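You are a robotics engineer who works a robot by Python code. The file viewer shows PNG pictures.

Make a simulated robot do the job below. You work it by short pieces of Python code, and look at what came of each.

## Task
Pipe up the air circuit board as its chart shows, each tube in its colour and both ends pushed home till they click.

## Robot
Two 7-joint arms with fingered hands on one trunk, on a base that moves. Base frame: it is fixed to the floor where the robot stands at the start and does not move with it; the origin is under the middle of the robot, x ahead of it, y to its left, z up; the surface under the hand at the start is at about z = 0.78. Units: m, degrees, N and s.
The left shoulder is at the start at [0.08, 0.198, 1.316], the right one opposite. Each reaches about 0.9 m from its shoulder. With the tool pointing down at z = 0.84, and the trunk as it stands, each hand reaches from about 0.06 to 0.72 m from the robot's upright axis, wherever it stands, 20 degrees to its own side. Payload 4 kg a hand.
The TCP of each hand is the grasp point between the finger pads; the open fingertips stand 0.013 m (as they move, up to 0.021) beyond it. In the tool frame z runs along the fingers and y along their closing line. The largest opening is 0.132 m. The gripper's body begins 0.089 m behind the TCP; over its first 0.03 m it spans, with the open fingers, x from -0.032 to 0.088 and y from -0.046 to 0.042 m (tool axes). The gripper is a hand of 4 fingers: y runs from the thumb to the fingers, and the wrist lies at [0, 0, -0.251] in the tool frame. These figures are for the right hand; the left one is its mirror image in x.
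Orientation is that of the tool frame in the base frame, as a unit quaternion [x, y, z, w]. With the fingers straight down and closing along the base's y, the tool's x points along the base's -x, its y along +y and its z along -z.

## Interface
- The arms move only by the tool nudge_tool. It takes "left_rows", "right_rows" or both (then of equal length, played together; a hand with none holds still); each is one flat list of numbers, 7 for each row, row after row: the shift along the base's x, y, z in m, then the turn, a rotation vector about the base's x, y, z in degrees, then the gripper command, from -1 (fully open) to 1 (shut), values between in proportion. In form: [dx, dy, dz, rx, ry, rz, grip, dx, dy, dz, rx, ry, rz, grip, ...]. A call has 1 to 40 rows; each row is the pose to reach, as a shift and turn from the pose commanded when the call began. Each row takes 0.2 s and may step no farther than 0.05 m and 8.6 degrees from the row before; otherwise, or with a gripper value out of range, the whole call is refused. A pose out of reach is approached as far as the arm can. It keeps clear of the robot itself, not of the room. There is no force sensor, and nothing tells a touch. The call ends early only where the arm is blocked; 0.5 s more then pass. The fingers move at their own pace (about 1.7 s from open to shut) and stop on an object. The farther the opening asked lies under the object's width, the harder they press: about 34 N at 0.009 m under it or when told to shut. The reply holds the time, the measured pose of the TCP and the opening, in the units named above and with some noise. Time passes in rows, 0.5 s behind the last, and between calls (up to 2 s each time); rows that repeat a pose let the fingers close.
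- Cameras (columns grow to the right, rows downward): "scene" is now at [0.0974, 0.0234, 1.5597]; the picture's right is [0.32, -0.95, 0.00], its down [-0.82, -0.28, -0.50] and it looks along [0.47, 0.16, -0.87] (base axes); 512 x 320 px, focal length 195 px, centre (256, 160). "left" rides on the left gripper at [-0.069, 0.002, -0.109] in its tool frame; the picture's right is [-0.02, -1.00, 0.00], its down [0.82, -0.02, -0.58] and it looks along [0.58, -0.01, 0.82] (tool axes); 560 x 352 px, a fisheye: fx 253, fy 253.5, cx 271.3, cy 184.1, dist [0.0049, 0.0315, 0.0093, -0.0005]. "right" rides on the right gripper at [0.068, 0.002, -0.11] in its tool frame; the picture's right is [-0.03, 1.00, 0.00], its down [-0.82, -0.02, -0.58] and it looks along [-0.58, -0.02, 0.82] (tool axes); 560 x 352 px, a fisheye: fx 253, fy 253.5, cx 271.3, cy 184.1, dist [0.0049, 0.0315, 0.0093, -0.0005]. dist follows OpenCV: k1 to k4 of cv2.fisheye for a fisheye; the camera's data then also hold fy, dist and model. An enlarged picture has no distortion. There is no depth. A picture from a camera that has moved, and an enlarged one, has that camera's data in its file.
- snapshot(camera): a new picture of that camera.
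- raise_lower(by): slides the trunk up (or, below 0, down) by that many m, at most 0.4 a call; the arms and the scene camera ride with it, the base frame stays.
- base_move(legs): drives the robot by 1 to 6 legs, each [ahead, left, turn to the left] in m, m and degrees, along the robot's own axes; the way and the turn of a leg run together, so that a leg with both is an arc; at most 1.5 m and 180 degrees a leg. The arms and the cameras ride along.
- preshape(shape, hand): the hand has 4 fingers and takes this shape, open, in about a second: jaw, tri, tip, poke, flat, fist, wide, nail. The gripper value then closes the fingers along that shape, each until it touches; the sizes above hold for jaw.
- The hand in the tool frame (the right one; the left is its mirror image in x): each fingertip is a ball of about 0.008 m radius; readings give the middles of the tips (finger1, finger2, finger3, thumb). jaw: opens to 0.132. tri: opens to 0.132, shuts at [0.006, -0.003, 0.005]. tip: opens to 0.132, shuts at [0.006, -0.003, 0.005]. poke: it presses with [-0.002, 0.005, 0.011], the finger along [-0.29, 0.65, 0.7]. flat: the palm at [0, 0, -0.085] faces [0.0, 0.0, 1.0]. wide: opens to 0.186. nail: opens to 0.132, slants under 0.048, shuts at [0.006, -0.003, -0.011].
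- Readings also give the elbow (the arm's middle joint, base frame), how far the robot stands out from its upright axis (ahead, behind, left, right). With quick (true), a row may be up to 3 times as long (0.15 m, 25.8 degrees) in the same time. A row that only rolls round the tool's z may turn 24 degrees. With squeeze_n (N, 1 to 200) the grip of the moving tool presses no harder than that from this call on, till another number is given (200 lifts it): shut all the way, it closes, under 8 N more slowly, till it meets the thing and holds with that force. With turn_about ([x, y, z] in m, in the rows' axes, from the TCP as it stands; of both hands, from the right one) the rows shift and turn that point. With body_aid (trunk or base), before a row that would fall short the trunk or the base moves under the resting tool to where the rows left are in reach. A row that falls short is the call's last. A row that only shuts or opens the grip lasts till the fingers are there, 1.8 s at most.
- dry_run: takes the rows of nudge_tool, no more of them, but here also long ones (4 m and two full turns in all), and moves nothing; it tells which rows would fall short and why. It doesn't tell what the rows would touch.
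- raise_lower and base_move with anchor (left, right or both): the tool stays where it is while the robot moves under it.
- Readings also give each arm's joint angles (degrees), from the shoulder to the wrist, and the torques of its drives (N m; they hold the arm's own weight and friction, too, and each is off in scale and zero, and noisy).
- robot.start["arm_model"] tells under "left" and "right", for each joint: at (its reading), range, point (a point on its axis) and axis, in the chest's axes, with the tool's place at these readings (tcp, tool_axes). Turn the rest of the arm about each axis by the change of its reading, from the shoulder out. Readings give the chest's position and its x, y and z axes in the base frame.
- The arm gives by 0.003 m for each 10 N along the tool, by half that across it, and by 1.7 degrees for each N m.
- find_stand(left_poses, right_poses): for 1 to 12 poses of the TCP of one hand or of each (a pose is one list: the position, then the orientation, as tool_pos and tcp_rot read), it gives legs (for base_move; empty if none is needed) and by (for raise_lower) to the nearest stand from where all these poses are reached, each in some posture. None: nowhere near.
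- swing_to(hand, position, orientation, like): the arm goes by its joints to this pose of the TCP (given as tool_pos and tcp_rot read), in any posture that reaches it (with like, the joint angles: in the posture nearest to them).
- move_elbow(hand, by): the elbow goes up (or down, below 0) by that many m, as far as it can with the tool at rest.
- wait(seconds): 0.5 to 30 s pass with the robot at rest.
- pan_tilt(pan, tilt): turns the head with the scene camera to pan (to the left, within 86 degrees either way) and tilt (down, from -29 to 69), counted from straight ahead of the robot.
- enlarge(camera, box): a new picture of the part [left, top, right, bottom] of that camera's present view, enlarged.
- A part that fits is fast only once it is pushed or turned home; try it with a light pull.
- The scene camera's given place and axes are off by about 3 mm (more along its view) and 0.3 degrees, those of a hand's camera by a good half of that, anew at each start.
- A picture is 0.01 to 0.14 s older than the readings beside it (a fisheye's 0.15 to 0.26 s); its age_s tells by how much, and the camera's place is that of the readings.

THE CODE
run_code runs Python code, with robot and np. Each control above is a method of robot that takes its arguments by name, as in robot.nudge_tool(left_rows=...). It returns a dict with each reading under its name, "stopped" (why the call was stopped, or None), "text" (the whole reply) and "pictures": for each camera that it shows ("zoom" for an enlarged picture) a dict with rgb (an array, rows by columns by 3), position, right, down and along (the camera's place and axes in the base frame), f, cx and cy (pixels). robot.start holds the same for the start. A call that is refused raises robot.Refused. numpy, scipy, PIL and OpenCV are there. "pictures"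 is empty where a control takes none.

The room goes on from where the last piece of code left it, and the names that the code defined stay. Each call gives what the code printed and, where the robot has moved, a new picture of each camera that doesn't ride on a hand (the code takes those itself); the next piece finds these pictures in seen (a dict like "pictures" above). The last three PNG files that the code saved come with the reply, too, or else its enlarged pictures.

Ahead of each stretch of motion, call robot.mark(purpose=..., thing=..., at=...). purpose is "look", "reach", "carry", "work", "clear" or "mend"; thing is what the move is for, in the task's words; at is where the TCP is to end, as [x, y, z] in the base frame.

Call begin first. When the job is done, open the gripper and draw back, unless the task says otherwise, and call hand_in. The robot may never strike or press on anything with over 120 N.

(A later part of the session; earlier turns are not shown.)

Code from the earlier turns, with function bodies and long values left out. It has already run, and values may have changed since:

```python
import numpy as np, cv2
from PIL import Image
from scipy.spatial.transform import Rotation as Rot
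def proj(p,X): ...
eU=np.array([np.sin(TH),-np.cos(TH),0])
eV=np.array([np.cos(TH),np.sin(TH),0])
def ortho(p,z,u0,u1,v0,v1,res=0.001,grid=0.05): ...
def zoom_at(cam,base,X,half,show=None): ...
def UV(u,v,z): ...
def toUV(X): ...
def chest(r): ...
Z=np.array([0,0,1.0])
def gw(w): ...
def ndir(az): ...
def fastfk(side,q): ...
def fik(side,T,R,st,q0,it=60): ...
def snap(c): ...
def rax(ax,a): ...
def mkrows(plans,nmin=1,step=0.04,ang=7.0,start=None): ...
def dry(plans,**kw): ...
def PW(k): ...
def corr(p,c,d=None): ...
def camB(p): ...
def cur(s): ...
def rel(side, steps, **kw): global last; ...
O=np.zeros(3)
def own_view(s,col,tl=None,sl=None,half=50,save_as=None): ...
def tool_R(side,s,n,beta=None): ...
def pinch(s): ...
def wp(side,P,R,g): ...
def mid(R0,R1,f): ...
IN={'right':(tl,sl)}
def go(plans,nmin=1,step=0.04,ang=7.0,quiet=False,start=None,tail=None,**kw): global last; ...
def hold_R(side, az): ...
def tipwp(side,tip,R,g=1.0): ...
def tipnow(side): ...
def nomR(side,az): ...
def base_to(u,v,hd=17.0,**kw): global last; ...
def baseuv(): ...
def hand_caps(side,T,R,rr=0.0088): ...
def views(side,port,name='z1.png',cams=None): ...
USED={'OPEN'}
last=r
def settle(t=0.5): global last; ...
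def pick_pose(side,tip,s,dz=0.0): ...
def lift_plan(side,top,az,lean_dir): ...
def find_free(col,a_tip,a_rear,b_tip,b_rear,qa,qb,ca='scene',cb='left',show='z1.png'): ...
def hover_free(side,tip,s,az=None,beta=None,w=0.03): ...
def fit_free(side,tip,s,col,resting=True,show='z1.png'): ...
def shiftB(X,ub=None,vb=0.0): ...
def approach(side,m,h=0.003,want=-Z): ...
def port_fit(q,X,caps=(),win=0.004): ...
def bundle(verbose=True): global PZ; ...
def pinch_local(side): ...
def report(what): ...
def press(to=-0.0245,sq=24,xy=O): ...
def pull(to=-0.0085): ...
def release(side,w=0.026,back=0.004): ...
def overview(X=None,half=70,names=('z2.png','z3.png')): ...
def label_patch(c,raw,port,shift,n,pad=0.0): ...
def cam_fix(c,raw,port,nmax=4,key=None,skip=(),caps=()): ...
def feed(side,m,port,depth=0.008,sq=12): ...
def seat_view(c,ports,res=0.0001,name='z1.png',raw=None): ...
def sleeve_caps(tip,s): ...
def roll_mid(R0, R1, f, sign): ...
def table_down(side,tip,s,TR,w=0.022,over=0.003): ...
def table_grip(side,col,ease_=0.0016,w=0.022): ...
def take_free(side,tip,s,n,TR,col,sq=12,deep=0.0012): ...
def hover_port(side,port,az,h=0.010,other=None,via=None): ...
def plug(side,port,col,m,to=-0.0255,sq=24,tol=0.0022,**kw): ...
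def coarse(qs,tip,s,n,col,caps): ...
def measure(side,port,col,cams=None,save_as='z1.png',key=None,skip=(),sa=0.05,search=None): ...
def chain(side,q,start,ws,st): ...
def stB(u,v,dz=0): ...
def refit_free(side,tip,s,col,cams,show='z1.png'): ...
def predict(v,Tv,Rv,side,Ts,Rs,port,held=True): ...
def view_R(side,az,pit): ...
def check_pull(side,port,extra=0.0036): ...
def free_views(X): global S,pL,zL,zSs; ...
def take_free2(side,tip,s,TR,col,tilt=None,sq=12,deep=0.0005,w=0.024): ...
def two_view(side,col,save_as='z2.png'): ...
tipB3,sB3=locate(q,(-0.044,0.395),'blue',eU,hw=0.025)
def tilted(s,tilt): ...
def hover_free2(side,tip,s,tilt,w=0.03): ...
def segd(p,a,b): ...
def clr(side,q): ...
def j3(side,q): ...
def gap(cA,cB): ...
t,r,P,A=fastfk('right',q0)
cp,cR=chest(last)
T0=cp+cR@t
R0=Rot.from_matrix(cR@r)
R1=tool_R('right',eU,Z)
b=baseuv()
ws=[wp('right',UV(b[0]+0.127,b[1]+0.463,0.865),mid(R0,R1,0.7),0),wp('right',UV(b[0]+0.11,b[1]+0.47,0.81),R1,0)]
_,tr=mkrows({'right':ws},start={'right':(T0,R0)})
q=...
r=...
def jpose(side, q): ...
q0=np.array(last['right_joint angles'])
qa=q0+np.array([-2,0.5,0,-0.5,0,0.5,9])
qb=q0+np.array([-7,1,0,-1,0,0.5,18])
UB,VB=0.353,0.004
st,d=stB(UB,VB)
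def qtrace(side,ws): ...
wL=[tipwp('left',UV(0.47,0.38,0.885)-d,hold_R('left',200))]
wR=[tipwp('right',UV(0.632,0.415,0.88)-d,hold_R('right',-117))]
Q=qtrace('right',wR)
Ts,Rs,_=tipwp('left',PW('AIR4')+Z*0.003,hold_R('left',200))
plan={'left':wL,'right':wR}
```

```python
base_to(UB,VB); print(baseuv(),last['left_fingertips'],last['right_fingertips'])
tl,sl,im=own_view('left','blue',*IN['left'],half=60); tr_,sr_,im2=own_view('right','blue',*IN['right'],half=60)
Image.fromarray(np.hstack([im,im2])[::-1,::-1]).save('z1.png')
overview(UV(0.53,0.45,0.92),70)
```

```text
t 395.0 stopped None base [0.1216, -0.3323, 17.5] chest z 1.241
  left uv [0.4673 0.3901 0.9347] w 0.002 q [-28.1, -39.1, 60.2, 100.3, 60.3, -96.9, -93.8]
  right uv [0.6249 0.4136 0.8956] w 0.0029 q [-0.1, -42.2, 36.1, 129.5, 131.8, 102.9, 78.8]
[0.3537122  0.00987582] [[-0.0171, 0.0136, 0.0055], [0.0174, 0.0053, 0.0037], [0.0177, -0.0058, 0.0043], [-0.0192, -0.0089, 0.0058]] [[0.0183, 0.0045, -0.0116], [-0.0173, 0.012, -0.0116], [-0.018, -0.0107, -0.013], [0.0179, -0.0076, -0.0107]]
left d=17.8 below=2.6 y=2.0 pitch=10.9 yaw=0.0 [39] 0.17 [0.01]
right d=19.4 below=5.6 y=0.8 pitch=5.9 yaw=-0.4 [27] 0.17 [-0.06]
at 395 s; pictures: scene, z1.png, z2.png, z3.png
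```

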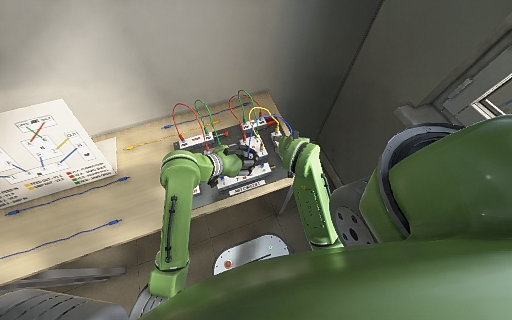

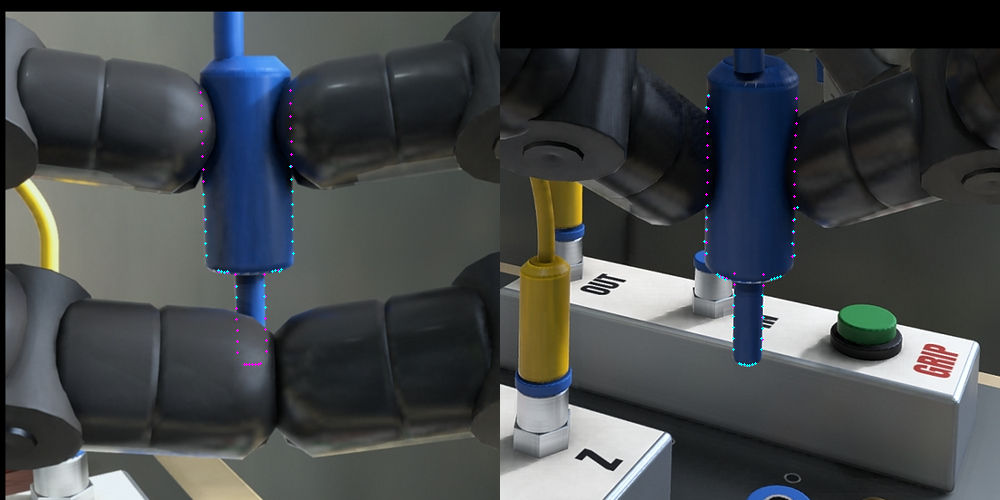

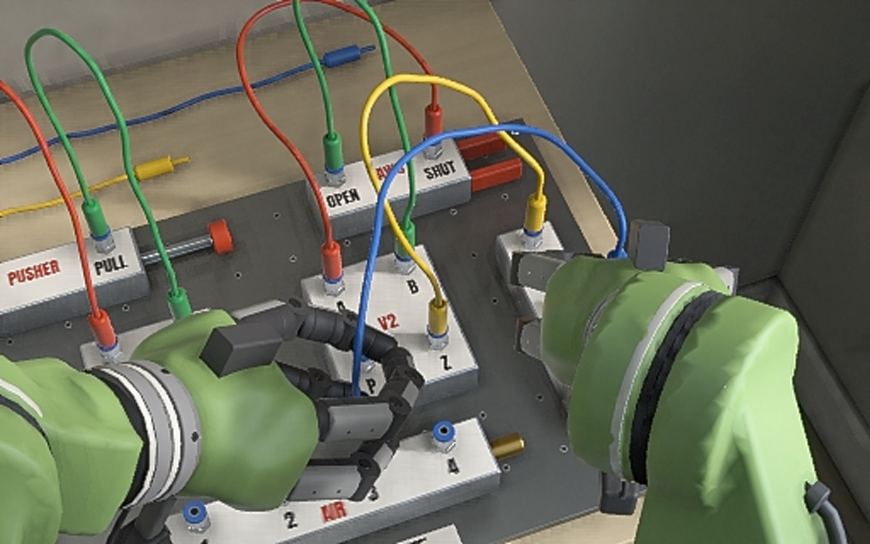

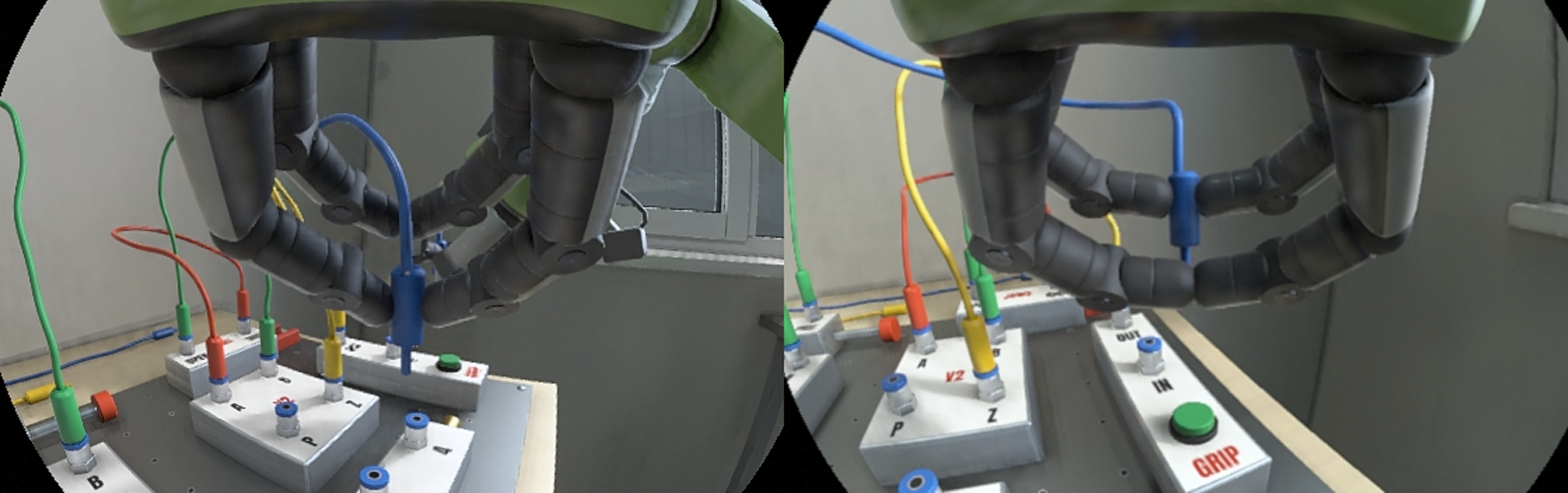

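```python
IN['left']=(tl,sl); Ts,Rs,_=tipwp('left',PW('AIR4')+Z*0.003,hold_R('left',200))
print('now',predict('right',*cur('right'),'left',Ts,Rs,'AIR4'),toUV(tipnow('right')).round(3))
for u,v,z,az,pit in [(0.625,0.41,0.872,-115,0),(0.625,0.405,0.872,-114,-3),(0.62,0.40,0.872,-113,-3),(0.628,0.405,0.868,-116,-5),(0.625,0.40,0.868,-115,0)]:
    wR=[tipwp('right',UV(u,v,z),view_R('right',az,pit))]; Q=qtrace('right',wR); cr=hand_caps('right',*wR[0][:2])
    gs=[gap(cr,hand_caps('left',*tipwp('left',PW('AIR4')+Z*h,hold_R('left',200))[:2])) for h in (0.025,0.01,-0.015)]
    print(u,v,z,az,pit,Q[-1].round(),j3('right',Q[-1]),np.round(gs,3),predict('right',*wR[0][:2],'left',Ts,Rs,'AIR4'))
```

```text
now ... ... xx. xx. x.. px [453.  11.] dist 0.145 az -60 el 43 [0.629 0.422 0.881]
0.625 0.41 0.872 -115 0 [ -0. -44.  33. 131. 134. 100.  80.] [-0.039 -0.2   -0.122] [0.013 0.01  0.014] ... ... ... xx. x.. px [452.  44.] dist 0.148 az -64 el 37
0.625 0.405 0.872 -114 -3 [  2. -44.  36. 131. 134. 105.  74.] [-0.039 -0.195 -0.122] [0.015 0.012 0.016] ... ... ... xx. x.. px [447.  51.] dist 0.156 az -63 el 38
0.62 0.4 0.872 -113 -3 [  1. -44.  34. 132. 135. 105.  74.] [-0.04  -0.197 -0.121] [0.013 0.008 0.012] ... ... ... xx. x.. px [438.  59.] dist 0.159 az -65 el 37
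0.628 0.405 0.868 -116 -5 [  2. -43.  38. 128. 132. 109.  74.] [-0.038 -0.195 -0.123] [0.016 0.014 0.017] ... ... x.. xx. x.. px [452.  49.] dist 0.153 az -62 el 39
0.625 0.4 0.868 -115 0 [ -0. -45.  31. 134. 134.  98.  81.] [-0.041 -0.2   -0.12 ] [0.018 0.013 0.013] ... ... ... xx. xx. px [452.  61.] dist 0.153 az -66 el 34
at 395 s; pictures: none, as the robot has not moved
```

```python
wR=[tipwp('right',UV(0.628,0.404,0.872),view_R('right',-116,-2))]
hover_port('left','AIR4',200,h=0.010,other={'right':wR})
m=measure('left','AIR4','blue',key='r',sa=0.1)
```

```text
5 rows: every row is in reach
right marks ['AIR4', 'GIN'] shift [ 0.1  0.2 -0.5] res [0.0, 0.3] 
left marks ['AIR4', 'V2P'] shift [ 0.4 -0.7 -0.7] res [0.0, 0.22] 
  left d=16.4 below=-1.1 y=2.0 pitch=8.5 yaw=0.2 [42, 28] 0.37 [-0.88 -0.39]
  tip-port mm (u,v,z) [-2.63 -0.52 11.68] tilt deg (u,v) [2.7 0.4]
at 397 s; pictures: scene, z1.png
```

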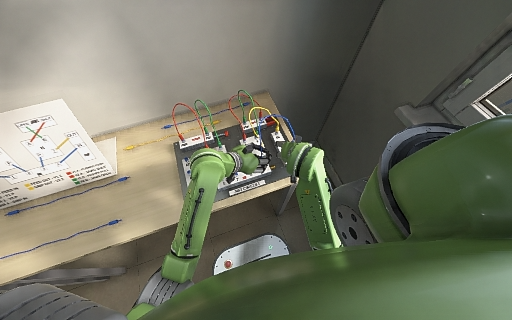

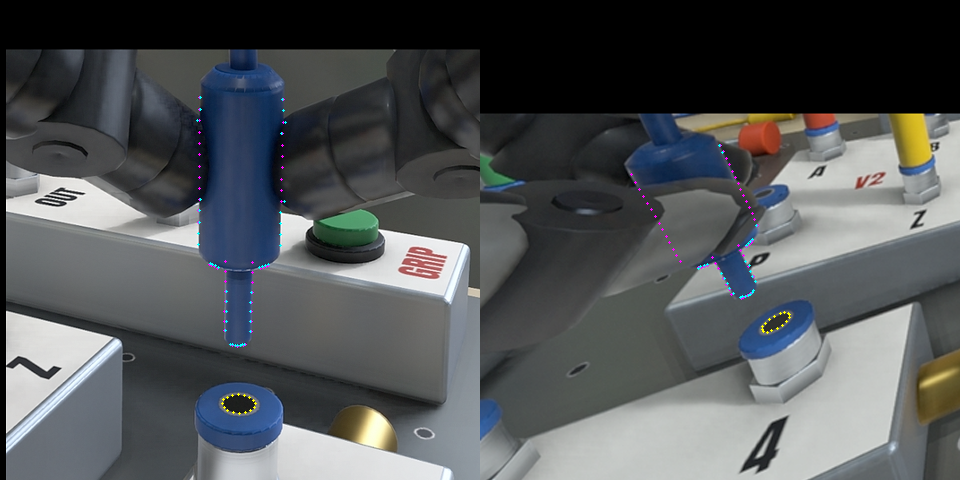

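```python
approach('left',m,h=0.004); m=measure('left','AIR4','blue',sa=0.02)
```

```text
right marks ['AIR4', 'GIN'] shift [ 0.2  0.2 -0.5] res [0.01, 0.29] 
left marks ['AIR4', 'AIR3', 'V2P'] shift [ 1.3  1.4 -0.3] res [0.01, 0.47, 0.27] 
  left d=16.1 below=-1.4 y=2.0 pitch=8.8 yaw=-0.2 [38, 24] 0.41 [-0.68 -0.88]
  tip-port mm (u,v,z) [-0.32  0.61  4.57] tilt deg (u,v) [-0.8  0.5]
at 399 s; pictures: scene, z1.png
```

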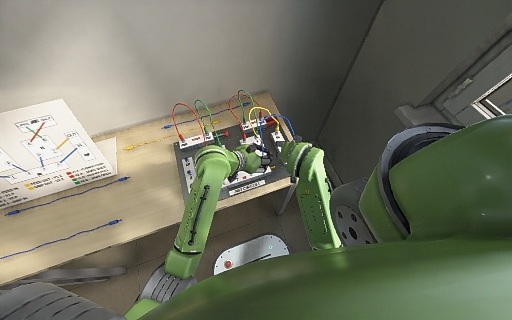

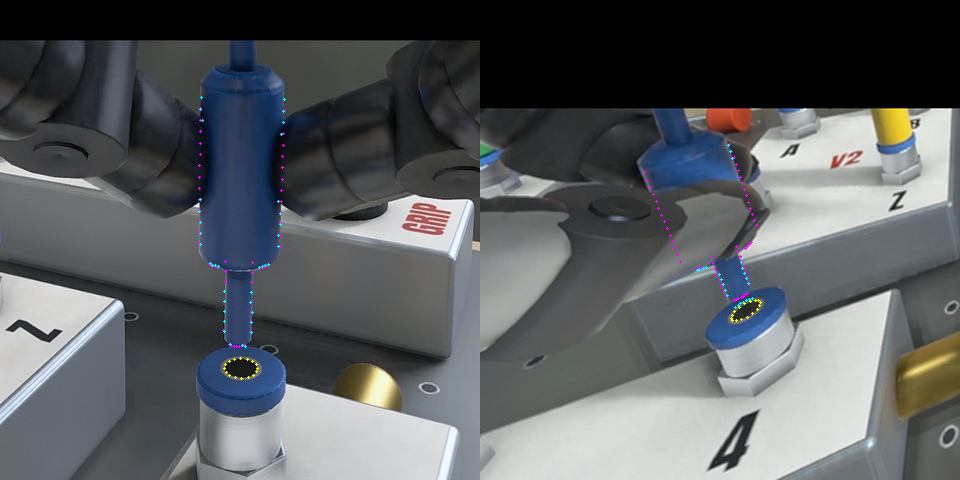

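```python
h,F=feed('left',m,'AIR4')
if h<-0.0028:
    press(-0.0255,24); settle(); report('settled')
views('left','AIR4','z2.png')
```

```text
fed tip -7.5 mm (commanded -8.0) drift [1.2 0.2] force [ 0.   0.4 -3.5] tips [0.0136, 0.0053, -0.0058, -0.0089] None
pressed tip -17.5 mm (commanded -25.5) drift [ 2.3 -0.4] force [ -4.   -1.5 -12.4] tips [0.0124, 0.0053, -0.0058, -0.0077] None
settled tip -17.5 mm (commanded -25.5) drift [ 2.3 -0.4] force [ -3.8  -1.5 -12.9] tips [0.0124, 0.0053, -0.0058, -0.0077] None
at 402 s; pictures: scene, z2.png
```

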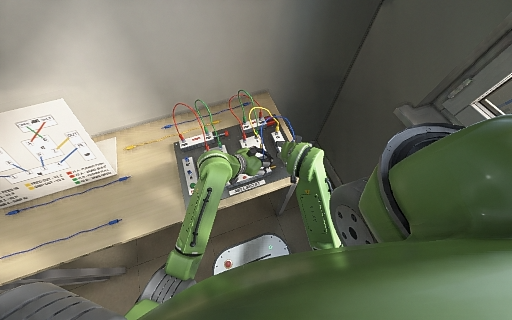

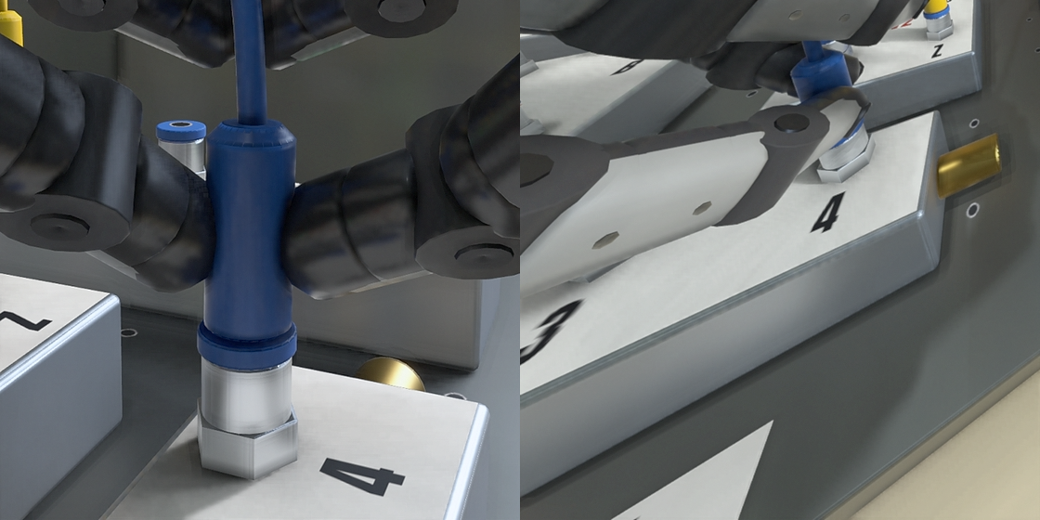

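```python
print(check_pull('left','AIR4',0.0052))
```

```text
pulled tip -16.1 mm (commanded -12.3) drift [ 1.  -2.6] force [ 0.2 -1.8  2.4] tips [0.0124, 0.0053, -0.0058, -0.0095] None
held tip -16.0 mm (commanded -12.3) drift [ 1.1 -2.5] force [ 2.2 -0.8  3.2] tips [0.0124, 0.0053, -0.0058, -0.0095] None
True
at 403 s; pictures: scene, z3.png
```

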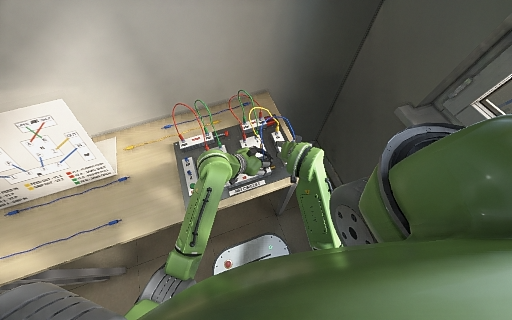

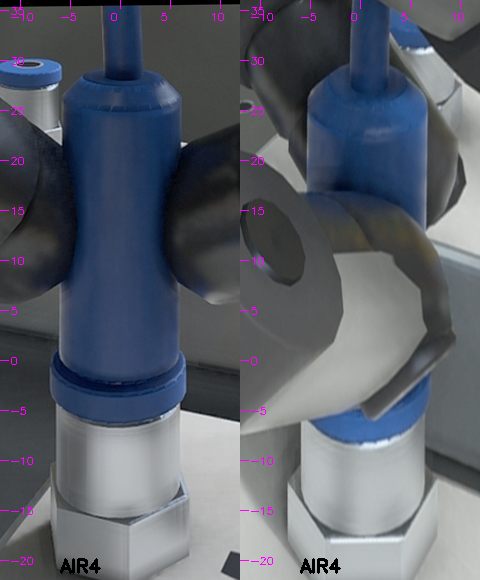

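```python
USED.add('AIR4')
robot.mark(purpose='clear',thing='blue tube end in AIR 4',at=list(wp('left',UV(0.435,0.40,0.90),nomR('left',195),0)[0].round(3)))
release('left',0.026,0.004)
Rl=cur('left')[1]
wL=[wp('left',PW('AIR4')+ndir(200)*0.05+Z*0.04,Rl,gw(0.03)),wp('left',UV(0.435,0.40,0.90),nomR('left',195),gw(0.042))]
Rh=hold_R('right',-112); wR=[tipwp('right',PW('GIN')+Z*0.036-eV*0.018,Rh),tipwp('right',PW('GIN')+Z*0.024,Rh)]
Q=qtrace('right',wR); print(Q[:,:2].round().T,Q[-1].round(),j3('right',Q[-1]))
robot.mark(purpose='carry',thing='blue tube to GRIP IN',at=list(wR[-1][0].round(3)))
plan={'left':wL,'right':wR}; assert dry(plan,step=0.02,ang=6); go(plan,step=0.02,ang=6); settle()
m=measure('right','GIN','blue',key='s',sa=0.1)
```

```text
[[  1.   1.   2.   1.   1.]
 [-43. -42. -40. -38. -37.]] [  1. -37.  35. 122. 138.  97.  77.] [-0.024 -0.197 -0.134]
7 rows: every row is in reach
t 407.0 stopped None base [0.1217, -0.3324, 17.5] chest z 1.2417
  left uv [0.4433 0.404  0.9177] w 0.0409 q [-25.8, -34.2, 67.1, 89.5, 65.7, -115.3, -90.8]
  right uv [0.6221 0.4466 0.8717] w 0.0029 q [1.5, -36.2, 33.5, 123.5, 137.6, 97.8, 77.1]
right marks ['GIN', 'V2P'] shift [ 0.4 -0.9  0.6] res [0.01, 0.52] 
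left marks ['GIN', 'V2P', 'AIR3', 'V1P'] shift [ 0.1 -1.  -0.5] res [0.01, 0.32, 0.7, 0.19] 
  right d=18.9 below=2.0 y=0.8 pitch=3.8 yaw=-0.4 [24, 14] 0.27 [-0.93  0.01]
  tip-port mm (u,v,z) [-1.63 -2.72 25.16] tilt deg (u,v) [-0.7 -2.6]
at 407 s; pictures: scene, z1.png
```

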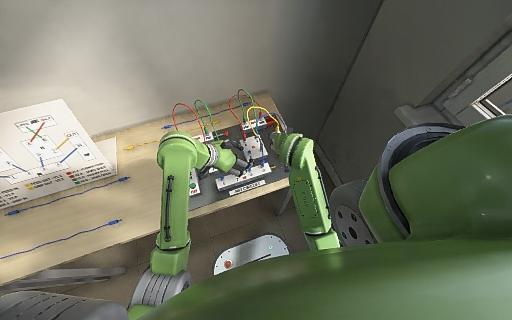

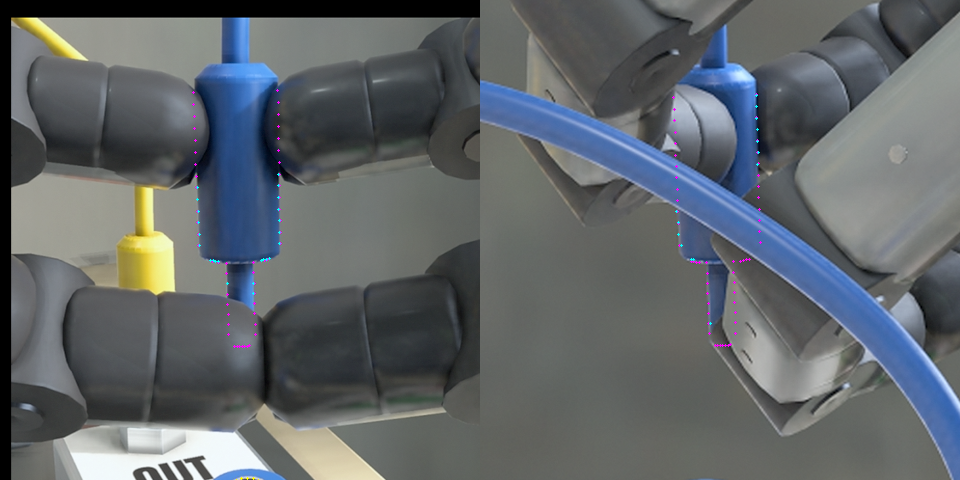

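```python
overview(UV(0.56,0.46,0.9),50)
```

```text
at 407 s; pictures: z2.png, z3.png
```

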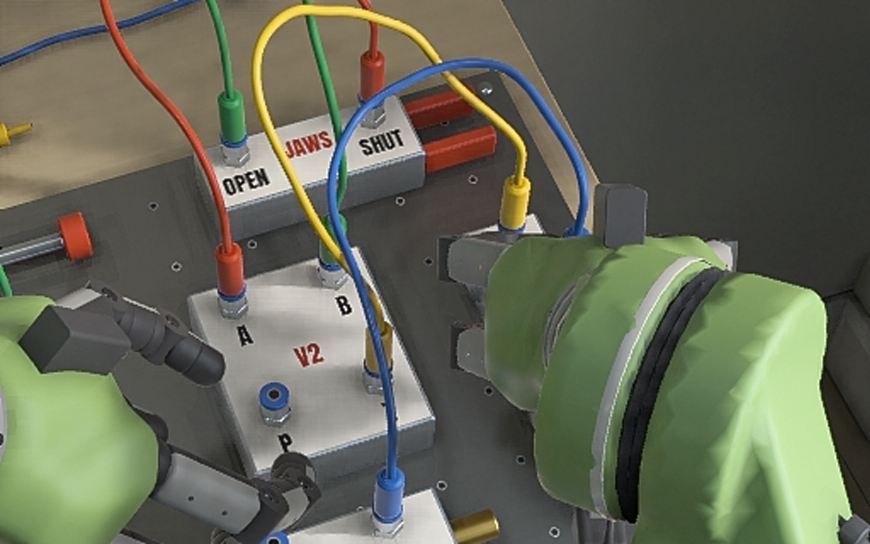

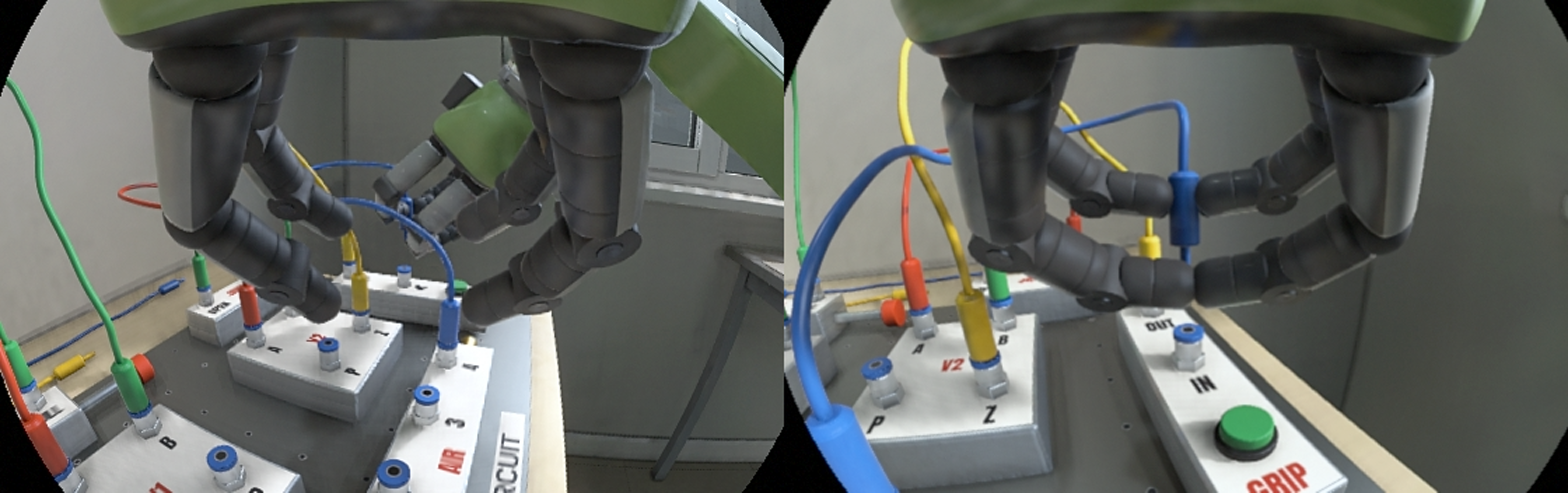

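```python
approach('right',m,h=0.004); m=measure('right','GIN','blue',sa=0.02); print(last['right_joint angles'])
```

```text
right marks ['V2P'] shift [ 0.5 -0.1  0. ] res [0.27] label: match 0.97, sideways -0.5 mm, along -0.5
left marks ['V2P', 'AIR3', 'V1P'] shift [ 0.1 -0.6 -0.6] res [0.49, 0.42, 0.27] 
  right d=19.1 below=3.0 y=0.7 pitch=4.3 yaw=-0.1 [24, 18] 0.22 [-0.82 -0.24]
  tip-port mm (u,v,z) [-0.21  0.13  4.34] tilt deg (u,v) [-0.7 -0.4]
[1.5, -36.6, 28.2, 123.5, 141.1, 87.3, 83.1]
at 409 s; pictures: scene, z1.png
```

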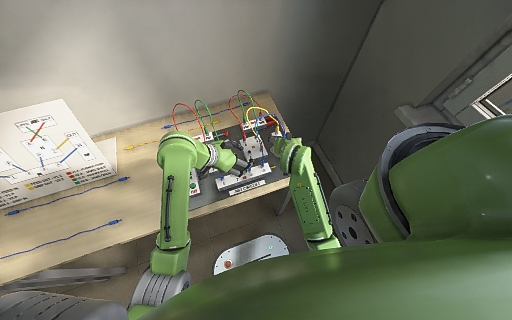

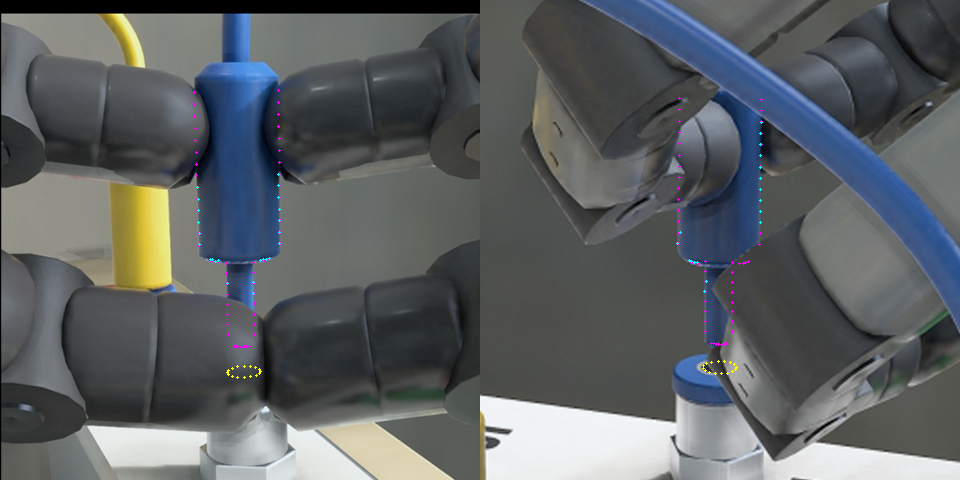

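```python
pR=snap('right'); pL=snap('left'); Xb=UV(0.626,0.40,0.824)
zR=corr(zoom_at('right',pR,Xb,70),'right'); zL=corr(zoom_at('left',pL,Xb,30),'left')
Image.fromarray(np.hstack([zR['rgb'],zL['rgb']])).save('z1.png'); print(zR['rgb'].shape,zL['rgb'].shape,proj(zR,Xb),proj(zL,Xb))
Image.fromarray(np.hstack([ortho(zR,z,0.60,0.655,0.37,0.425,0.0001,0.005) for z in (0.8148,0.824)])).save('z2.png')
```

```text
(560, 560, 3) (560, 560, 3) [324.66896304 338.43869758] [301.41347762 307.27196118]
at 409 s; pictures: z1.png, z2.png
```

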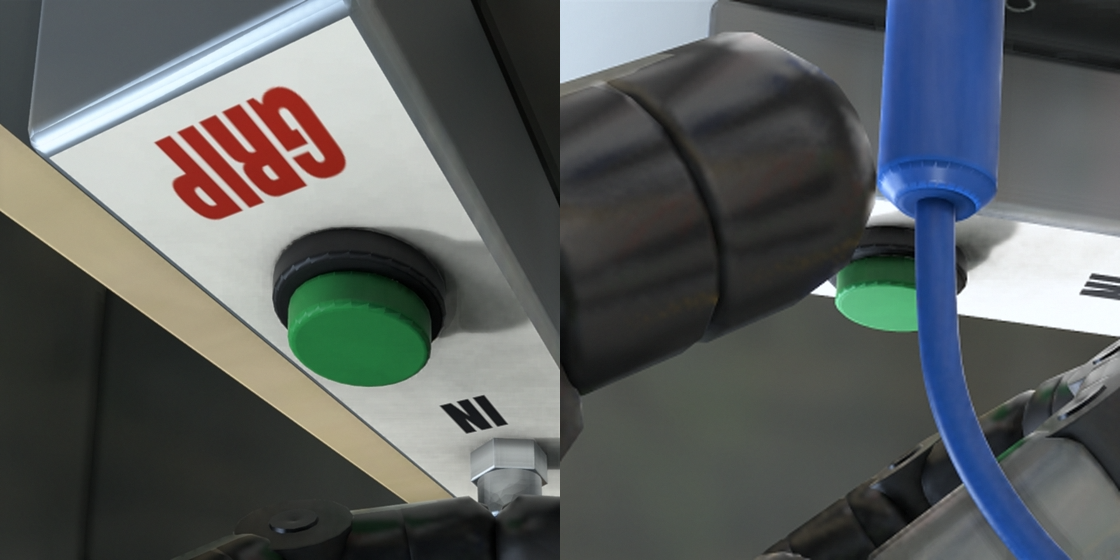

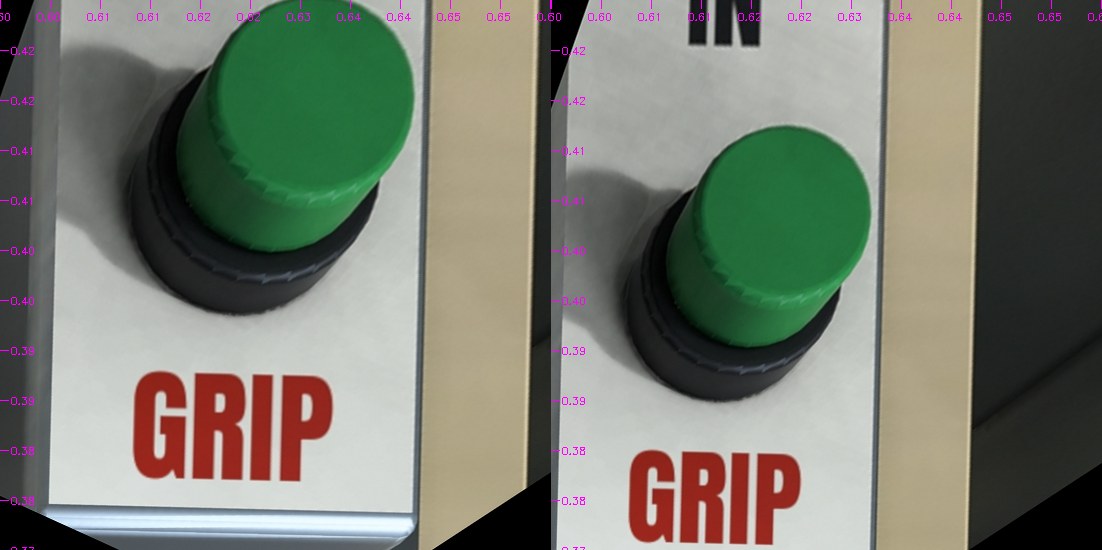

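```python
BTN=UV(0.6237,0.404,0.8235)
def btn_gap(side,T,R,B=None):
    B=BTN if B is None else B; g=[]
    for c,r in hand_caps(side,T,R):
        dh=max(np.linalg.norm((c-B)[:2])-0.009,0); dz=max(c[2]-B[2],0); g.append(np.hypot(dh,dz)-r)
    return min(g)
T,R=m['T'],m['R']
for a in (0,4,7,10):
    Rd=rax(Z,a); T2=m['X']-Z*0.0175+Rd.apply(T-m['tip']); Q=qtrace('right',[(cur('right')[0]+T2-T,Rd*cur('right')[1],1.0)]); print(a,round(btn_gap('right',T2,Rd*R)*1000,1),Q[-1].round(),j3('right',Q[-1]))
```

```text
0 -0.7 [  1. -37.  27. 120. 143.  82.  86.] [-0.024 -0.197 -0.135]
4 2.0 [  5. -37.  27. 120. 149.  80.  80.] [-0.024 -0.191 -0.134]
7 3.1 [  7. -37.  27. 121. 153.  79.  74.] [-0.025 -0.186 -0.133]
10 4.2 [ 10. -38.  27. 121. 157.  79.  69.] [-0.024 -0.181 -0.133]
at 409 s; pictures: none, as the robot has not moved
```

```python
Rd=rax(Z,5.5); sh=m['X']+Z*0.004+ndir(-20)*0.0003+Rd.apply(m['T']-m['tip'])-m['T']; rv=np.array([0,0,5.5])
rel('right',[(sh*0.5,rv*0.5,1.0),(sh,rv,1.0)]); settle(); print(last['stopped'],last['right_joint angles'],last["right joints allow a turn about the tool's z of"])
m=measure('right','GIN','blue',sa=0.02)
```

```text
Traceback (most recent call last):
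  File "code213", line 2, in <module>
    rel('right',[(sh*0.5,rv*0.5,1.0),(sh,rv,1.0)]); settle(); print(last['stopped'],last['right_joint angles'],last["right joints allow a turn about the tool's z of"])
                                                                                                               ~~~~^^^^^^^^^^^^^^^^^^^^^^^^^^^^^^^^^^^^^^^^^^^^^^^^^^^
KeyError: "right joints allow a turn about the tool's z of"
at 410 s; pictures: scene
```

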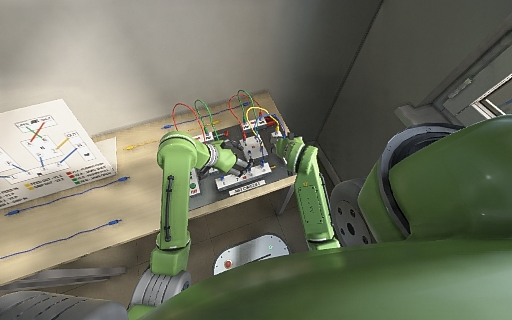

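```python
print(last['stopped'],last['right_joint angles']); m=measure('right','GIN','blue',sa=0.02)
```

```text
None [6.3, -37.2, 28.1, 124.1, 149.0, 85.3, 74.5]
right marks ['V2P'] shift [ 0.2 -0.6 -0.1] res [0.59] label: match 0.95, sideways -0.7 mm, along -0.7
left marks ['GIN', 'V2P', 'AIR3', 'V1P'] shift [ 0.1 -0.9 -0.6] res [0.01, 0.32, 0.69, 0.16] 
  right d=19.1 below=3.4 y=0.6 pitch=5.8 yaw=0.7 [25, 35] 0.33 [-0.78  0.81]
  tip-port mm (u,v,z) [ 0.32 -0.39  3.77] tilt deg (u,v) [-1.8 -1.9]
at 410 s; pictures: z1.png
```

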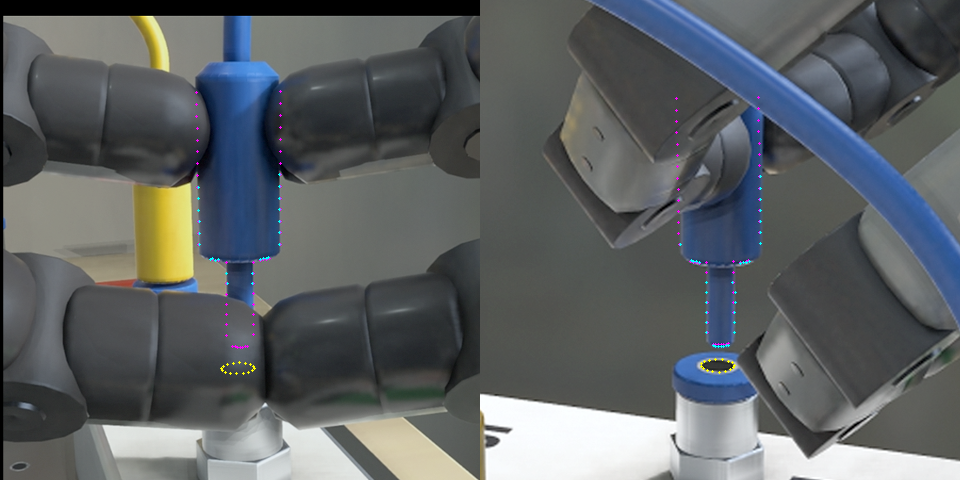

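```python
m['tip']=m['tip']-ndir(-16)*0.0005
h,F=feed('right',m,'GIN')
if h<-0.0028:
    press(-0.0235,30); settle(); report('settled')
views('right','GIN','z2.png')
pR=snap('right'); zR=corr(zoom_at('right',pR,BTN+eV*0.012,70),'right'); zL=corr(zoom_at('left',snap('left'),BTN+eV*0.012,30),'left'); Image.fromarray(np.hstack([zR['rgb'][::-1,::-1],zL['rgb'][::-1,::-1]])).save('z1.png')
print(btn_gap('right',*cur('right')))
```

```text
fed tip -3.2 mm (commanded -8.0) drift [1.2 1.6] force [-0.   1.  -5.9] tips [0.0045, 0.012, -0.0107, -0.007] None
pressed tip -14.3 mm (commanded -23.5) drift [1.1 1.6] force [ -0.9   0.2 -12.2] tips [0.0043, 0.012, -0.0107, -0.006] None
settled tip -14.3 mm (commanded -23.5) drift [1.1 1.6] force [ -1.    0.8 -13.1] tips [0.0043, 0.012, -0.0107, -0.006] None
0.0026604142119410045
at 414 s; pictures: scene, z2.png, z1.png
```

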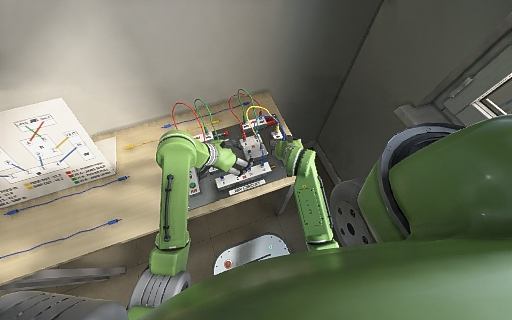

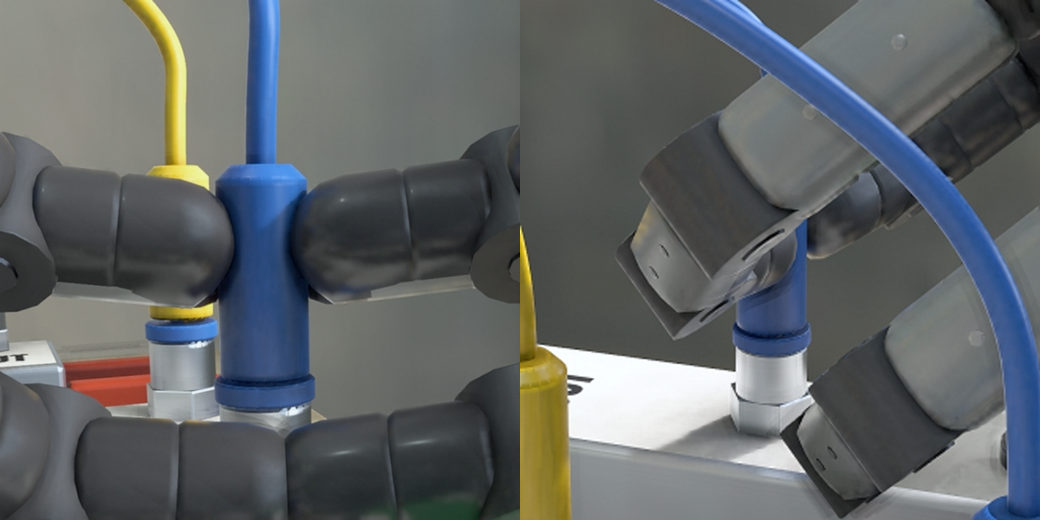

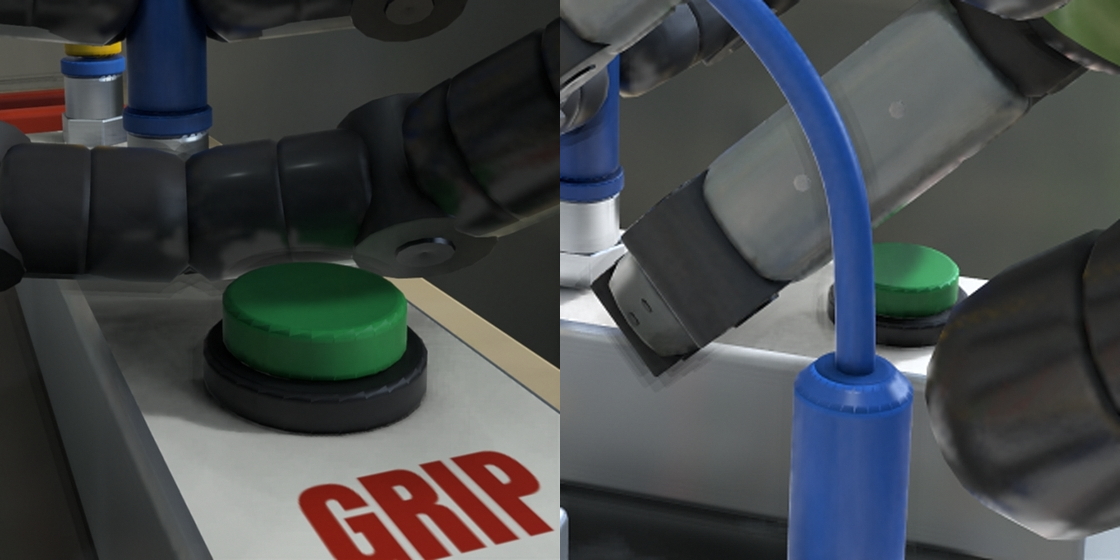

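```python
print(check_pull('right','GIN',0.0032))
```

```text
pulled tip -12.9 mm (commanded -11.1) drift [1.3 0.8] force [1.7 0.2 7.1] tips [0.0043, 0.0121, -0.0101, -0.006] None
held tip -12.8 mm (commanded -11.1) drift [1.4 1.1] force [2.4 2.9 7.6] tips [0.0043, 0.0121, -0.0097, -0.006] None
True
at 415 s; pictures: scene, z3.png
```

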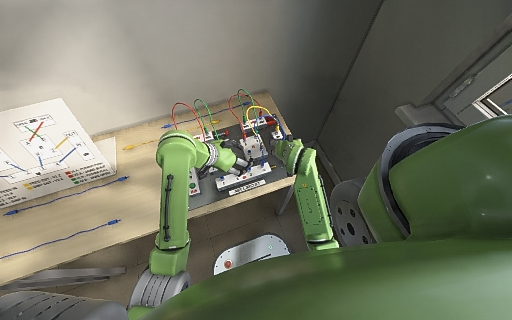

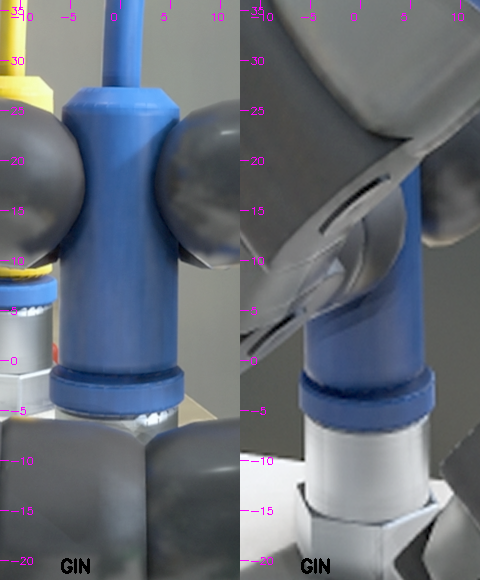

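```python
USED.add('GIN')
robot.mark(purpose='clear',thing='blue tube end in GRIP IN',at=list(wp('right',UV(0.612,0.42,0.905),cur('right')[1],0)[0].round(3)))
release('right',0.02,0.002)
Rr=cur('right')[1]; P0=pinch('right')
wR=[wp('right',P0+Z*0.016+ndir(-107)*0.003,Rr,gw(0.022)),wp('right',UV(0.612,0.42,0.905),rax(Z,-6)*Rr,gw(0.024)),wp('right',UV(0.575,0.39,0.985),nomR('right',-112),gw(0.024))]
wL=[wp('left',UV(0.30,0.43,0.91),nomR('left',196),gw(0.036)),wp('left',UV(0.16,0.45,0.905),nomR('left',197),gw(0.034))]
Q=qtrace('right',wR); print(Q[:,:2].round().T,Q[-1].round(),[j3('right',q)[1] for q in Q])
overview(UV(0.56,0.46,0.9),50)
```

```text
[[  6.   4.   1.  -3.  -6.  -8. -10. -13. -15. -16.]
 [-37. -39. -42. -44. -44. -44. -44. -43. -43. -43.]] [-16. -43.  47. 136. 109. 131.  66.] [np.float64(-0.189), np.float64(-0.191), np.float64(-0.197), np.float64(-0.205), np.float64(-0.21), np.float64(-0.215), np.float64(-0.22), np.float64(-0.225), np.float64(-0.229), np.float64(-0.23)]
at 417 s; pictures: scene, z2.png, z3.png
```

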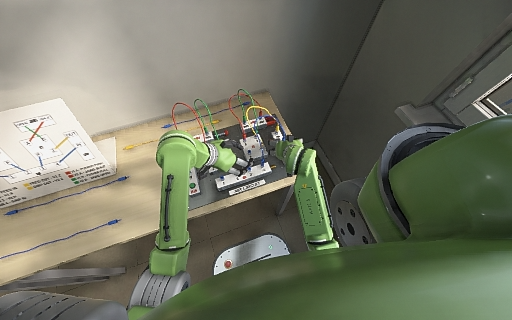

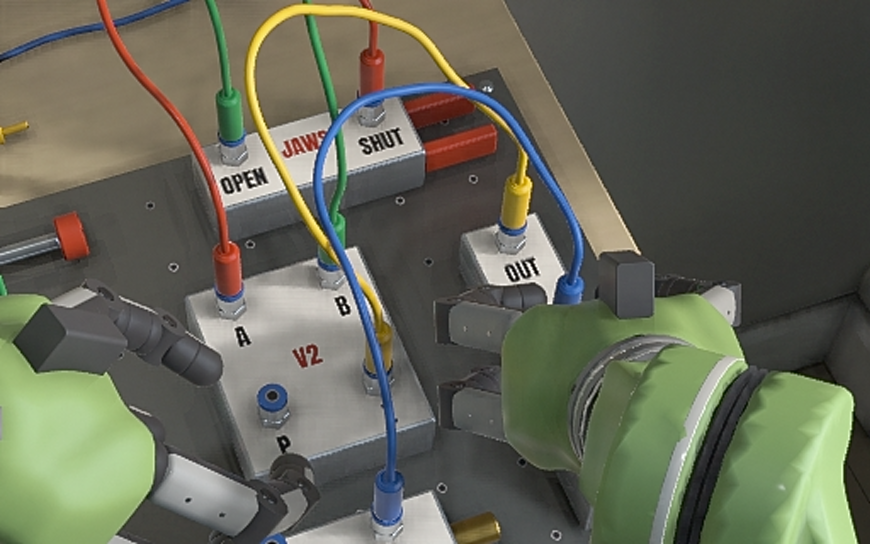

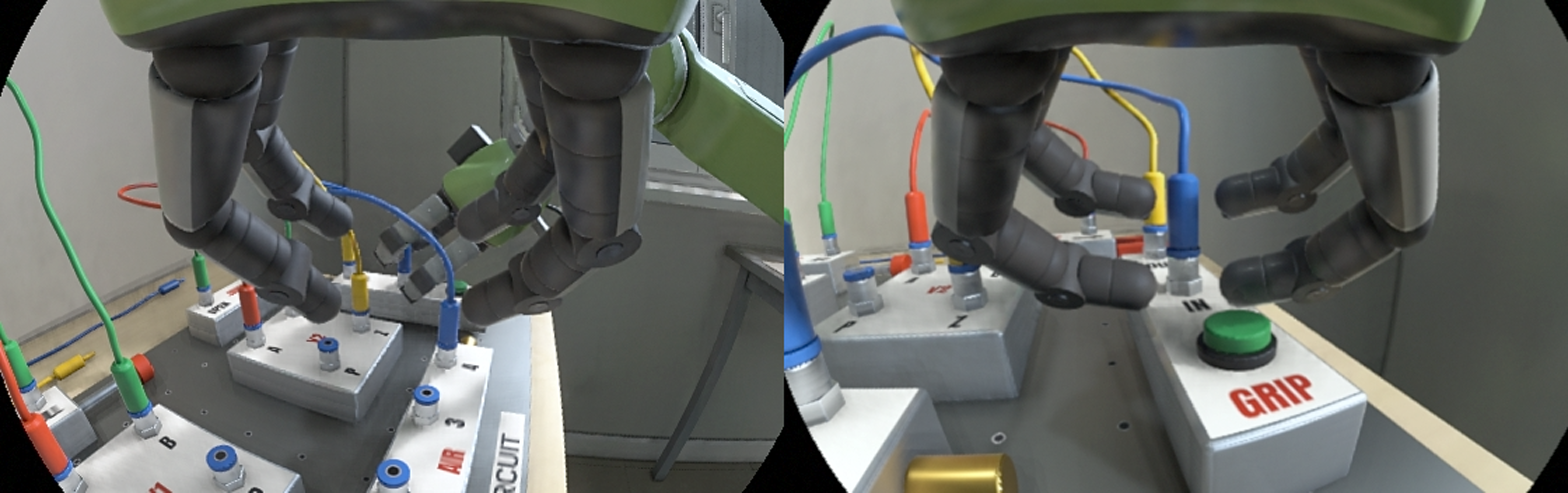

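```python
wR[-1]=wp('right',UV(0.578,0.395,0.985),nomR('right',-106),gw(0.024))
Q=qtrace('right',wR); print(Q[:,0].round(),Q[-1].round())
plan={'right':wR,'left':wL}
assert dry(plan,step=0.025,ang=6); r=go(plan,step=0.025,ang=6)
if not r['stopped']:
    tipP,sP=tipB3,sB3
    robot.mark(purpose='reach',thing='blue tube',at=list(pick_pose('right',tipP,sP,0.022)[0].round(3)))
    Image.fromarray(cv2.resize(np.clip((np.hstack([snap('left')['rgb'][::-1,::-1],snap('right')['rgb'][::-1,::-1]])/255.)**0.8*255,0,255).astype(np.uint8),None,fx=1.4,fy=1.4,interpolation=cv2.INTER_CUBIC)).save('z3.png')
    for u,v in [(-0.15,-0.08),(-0.13,-0.09)]:
        st,d=stB(u,v); T1,R1=pick_pose('right',tipP,sP,0.022); T2,R2=pick_pose('right',tipP,sP,0); e0=cur('right')
        ws=[wp('right',tipP+Z*0.09,mid(e0[1],R1,0.7),gw(0.024)),(T1,R1,gw(0.022)),(T2,R2,gw(0.022))]
        q,ms,e=chain('right',last['right_joint angles'],(e0[0]+d,e0[1]),ws,st); print(u,v,ms,q.round())
```

```text
[ 6.  5.  1. -2. -4. -5. -6. -8. -8. -9.] [ -9. -42.  45. 138. 119. 127.  60.]
13 rows: every row is in reach
t 419.6 stopped None base [0.1217, -0.3324, 17.5] chest z 1.2376
  right uv [0.5765 0.3906 0.9641] w 0.0226 q [-8.5, -46.3, 48.1, 136.1, 121.5, 124.2, 62.3]
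  left uv [0.167  0.4554 0.9166] w 0.0336 q [24.4, -34.7, 83.3, 66.9, 104.0, -150.3, -106.2]
-0.15 -0.08 [12, 17, 24, 23, 20, 17, 14, 11, 8, 7, 6, 6, 5, 5, 6, 7, 8, 9, 11, 13, 14] [-34.  10.  48.  29.  75. 150. -34.]
-0.13 -0.09 [12, 18, 24, 23, 20, 17, 14, 10, 8, 7, 6, 5, 5, 6, 7, 8, 9, 9, 10, 12, 14] [-36.  17.  41.  28.  76. 150. -33.]
at 420 s; pictures: scene, z3.png
```

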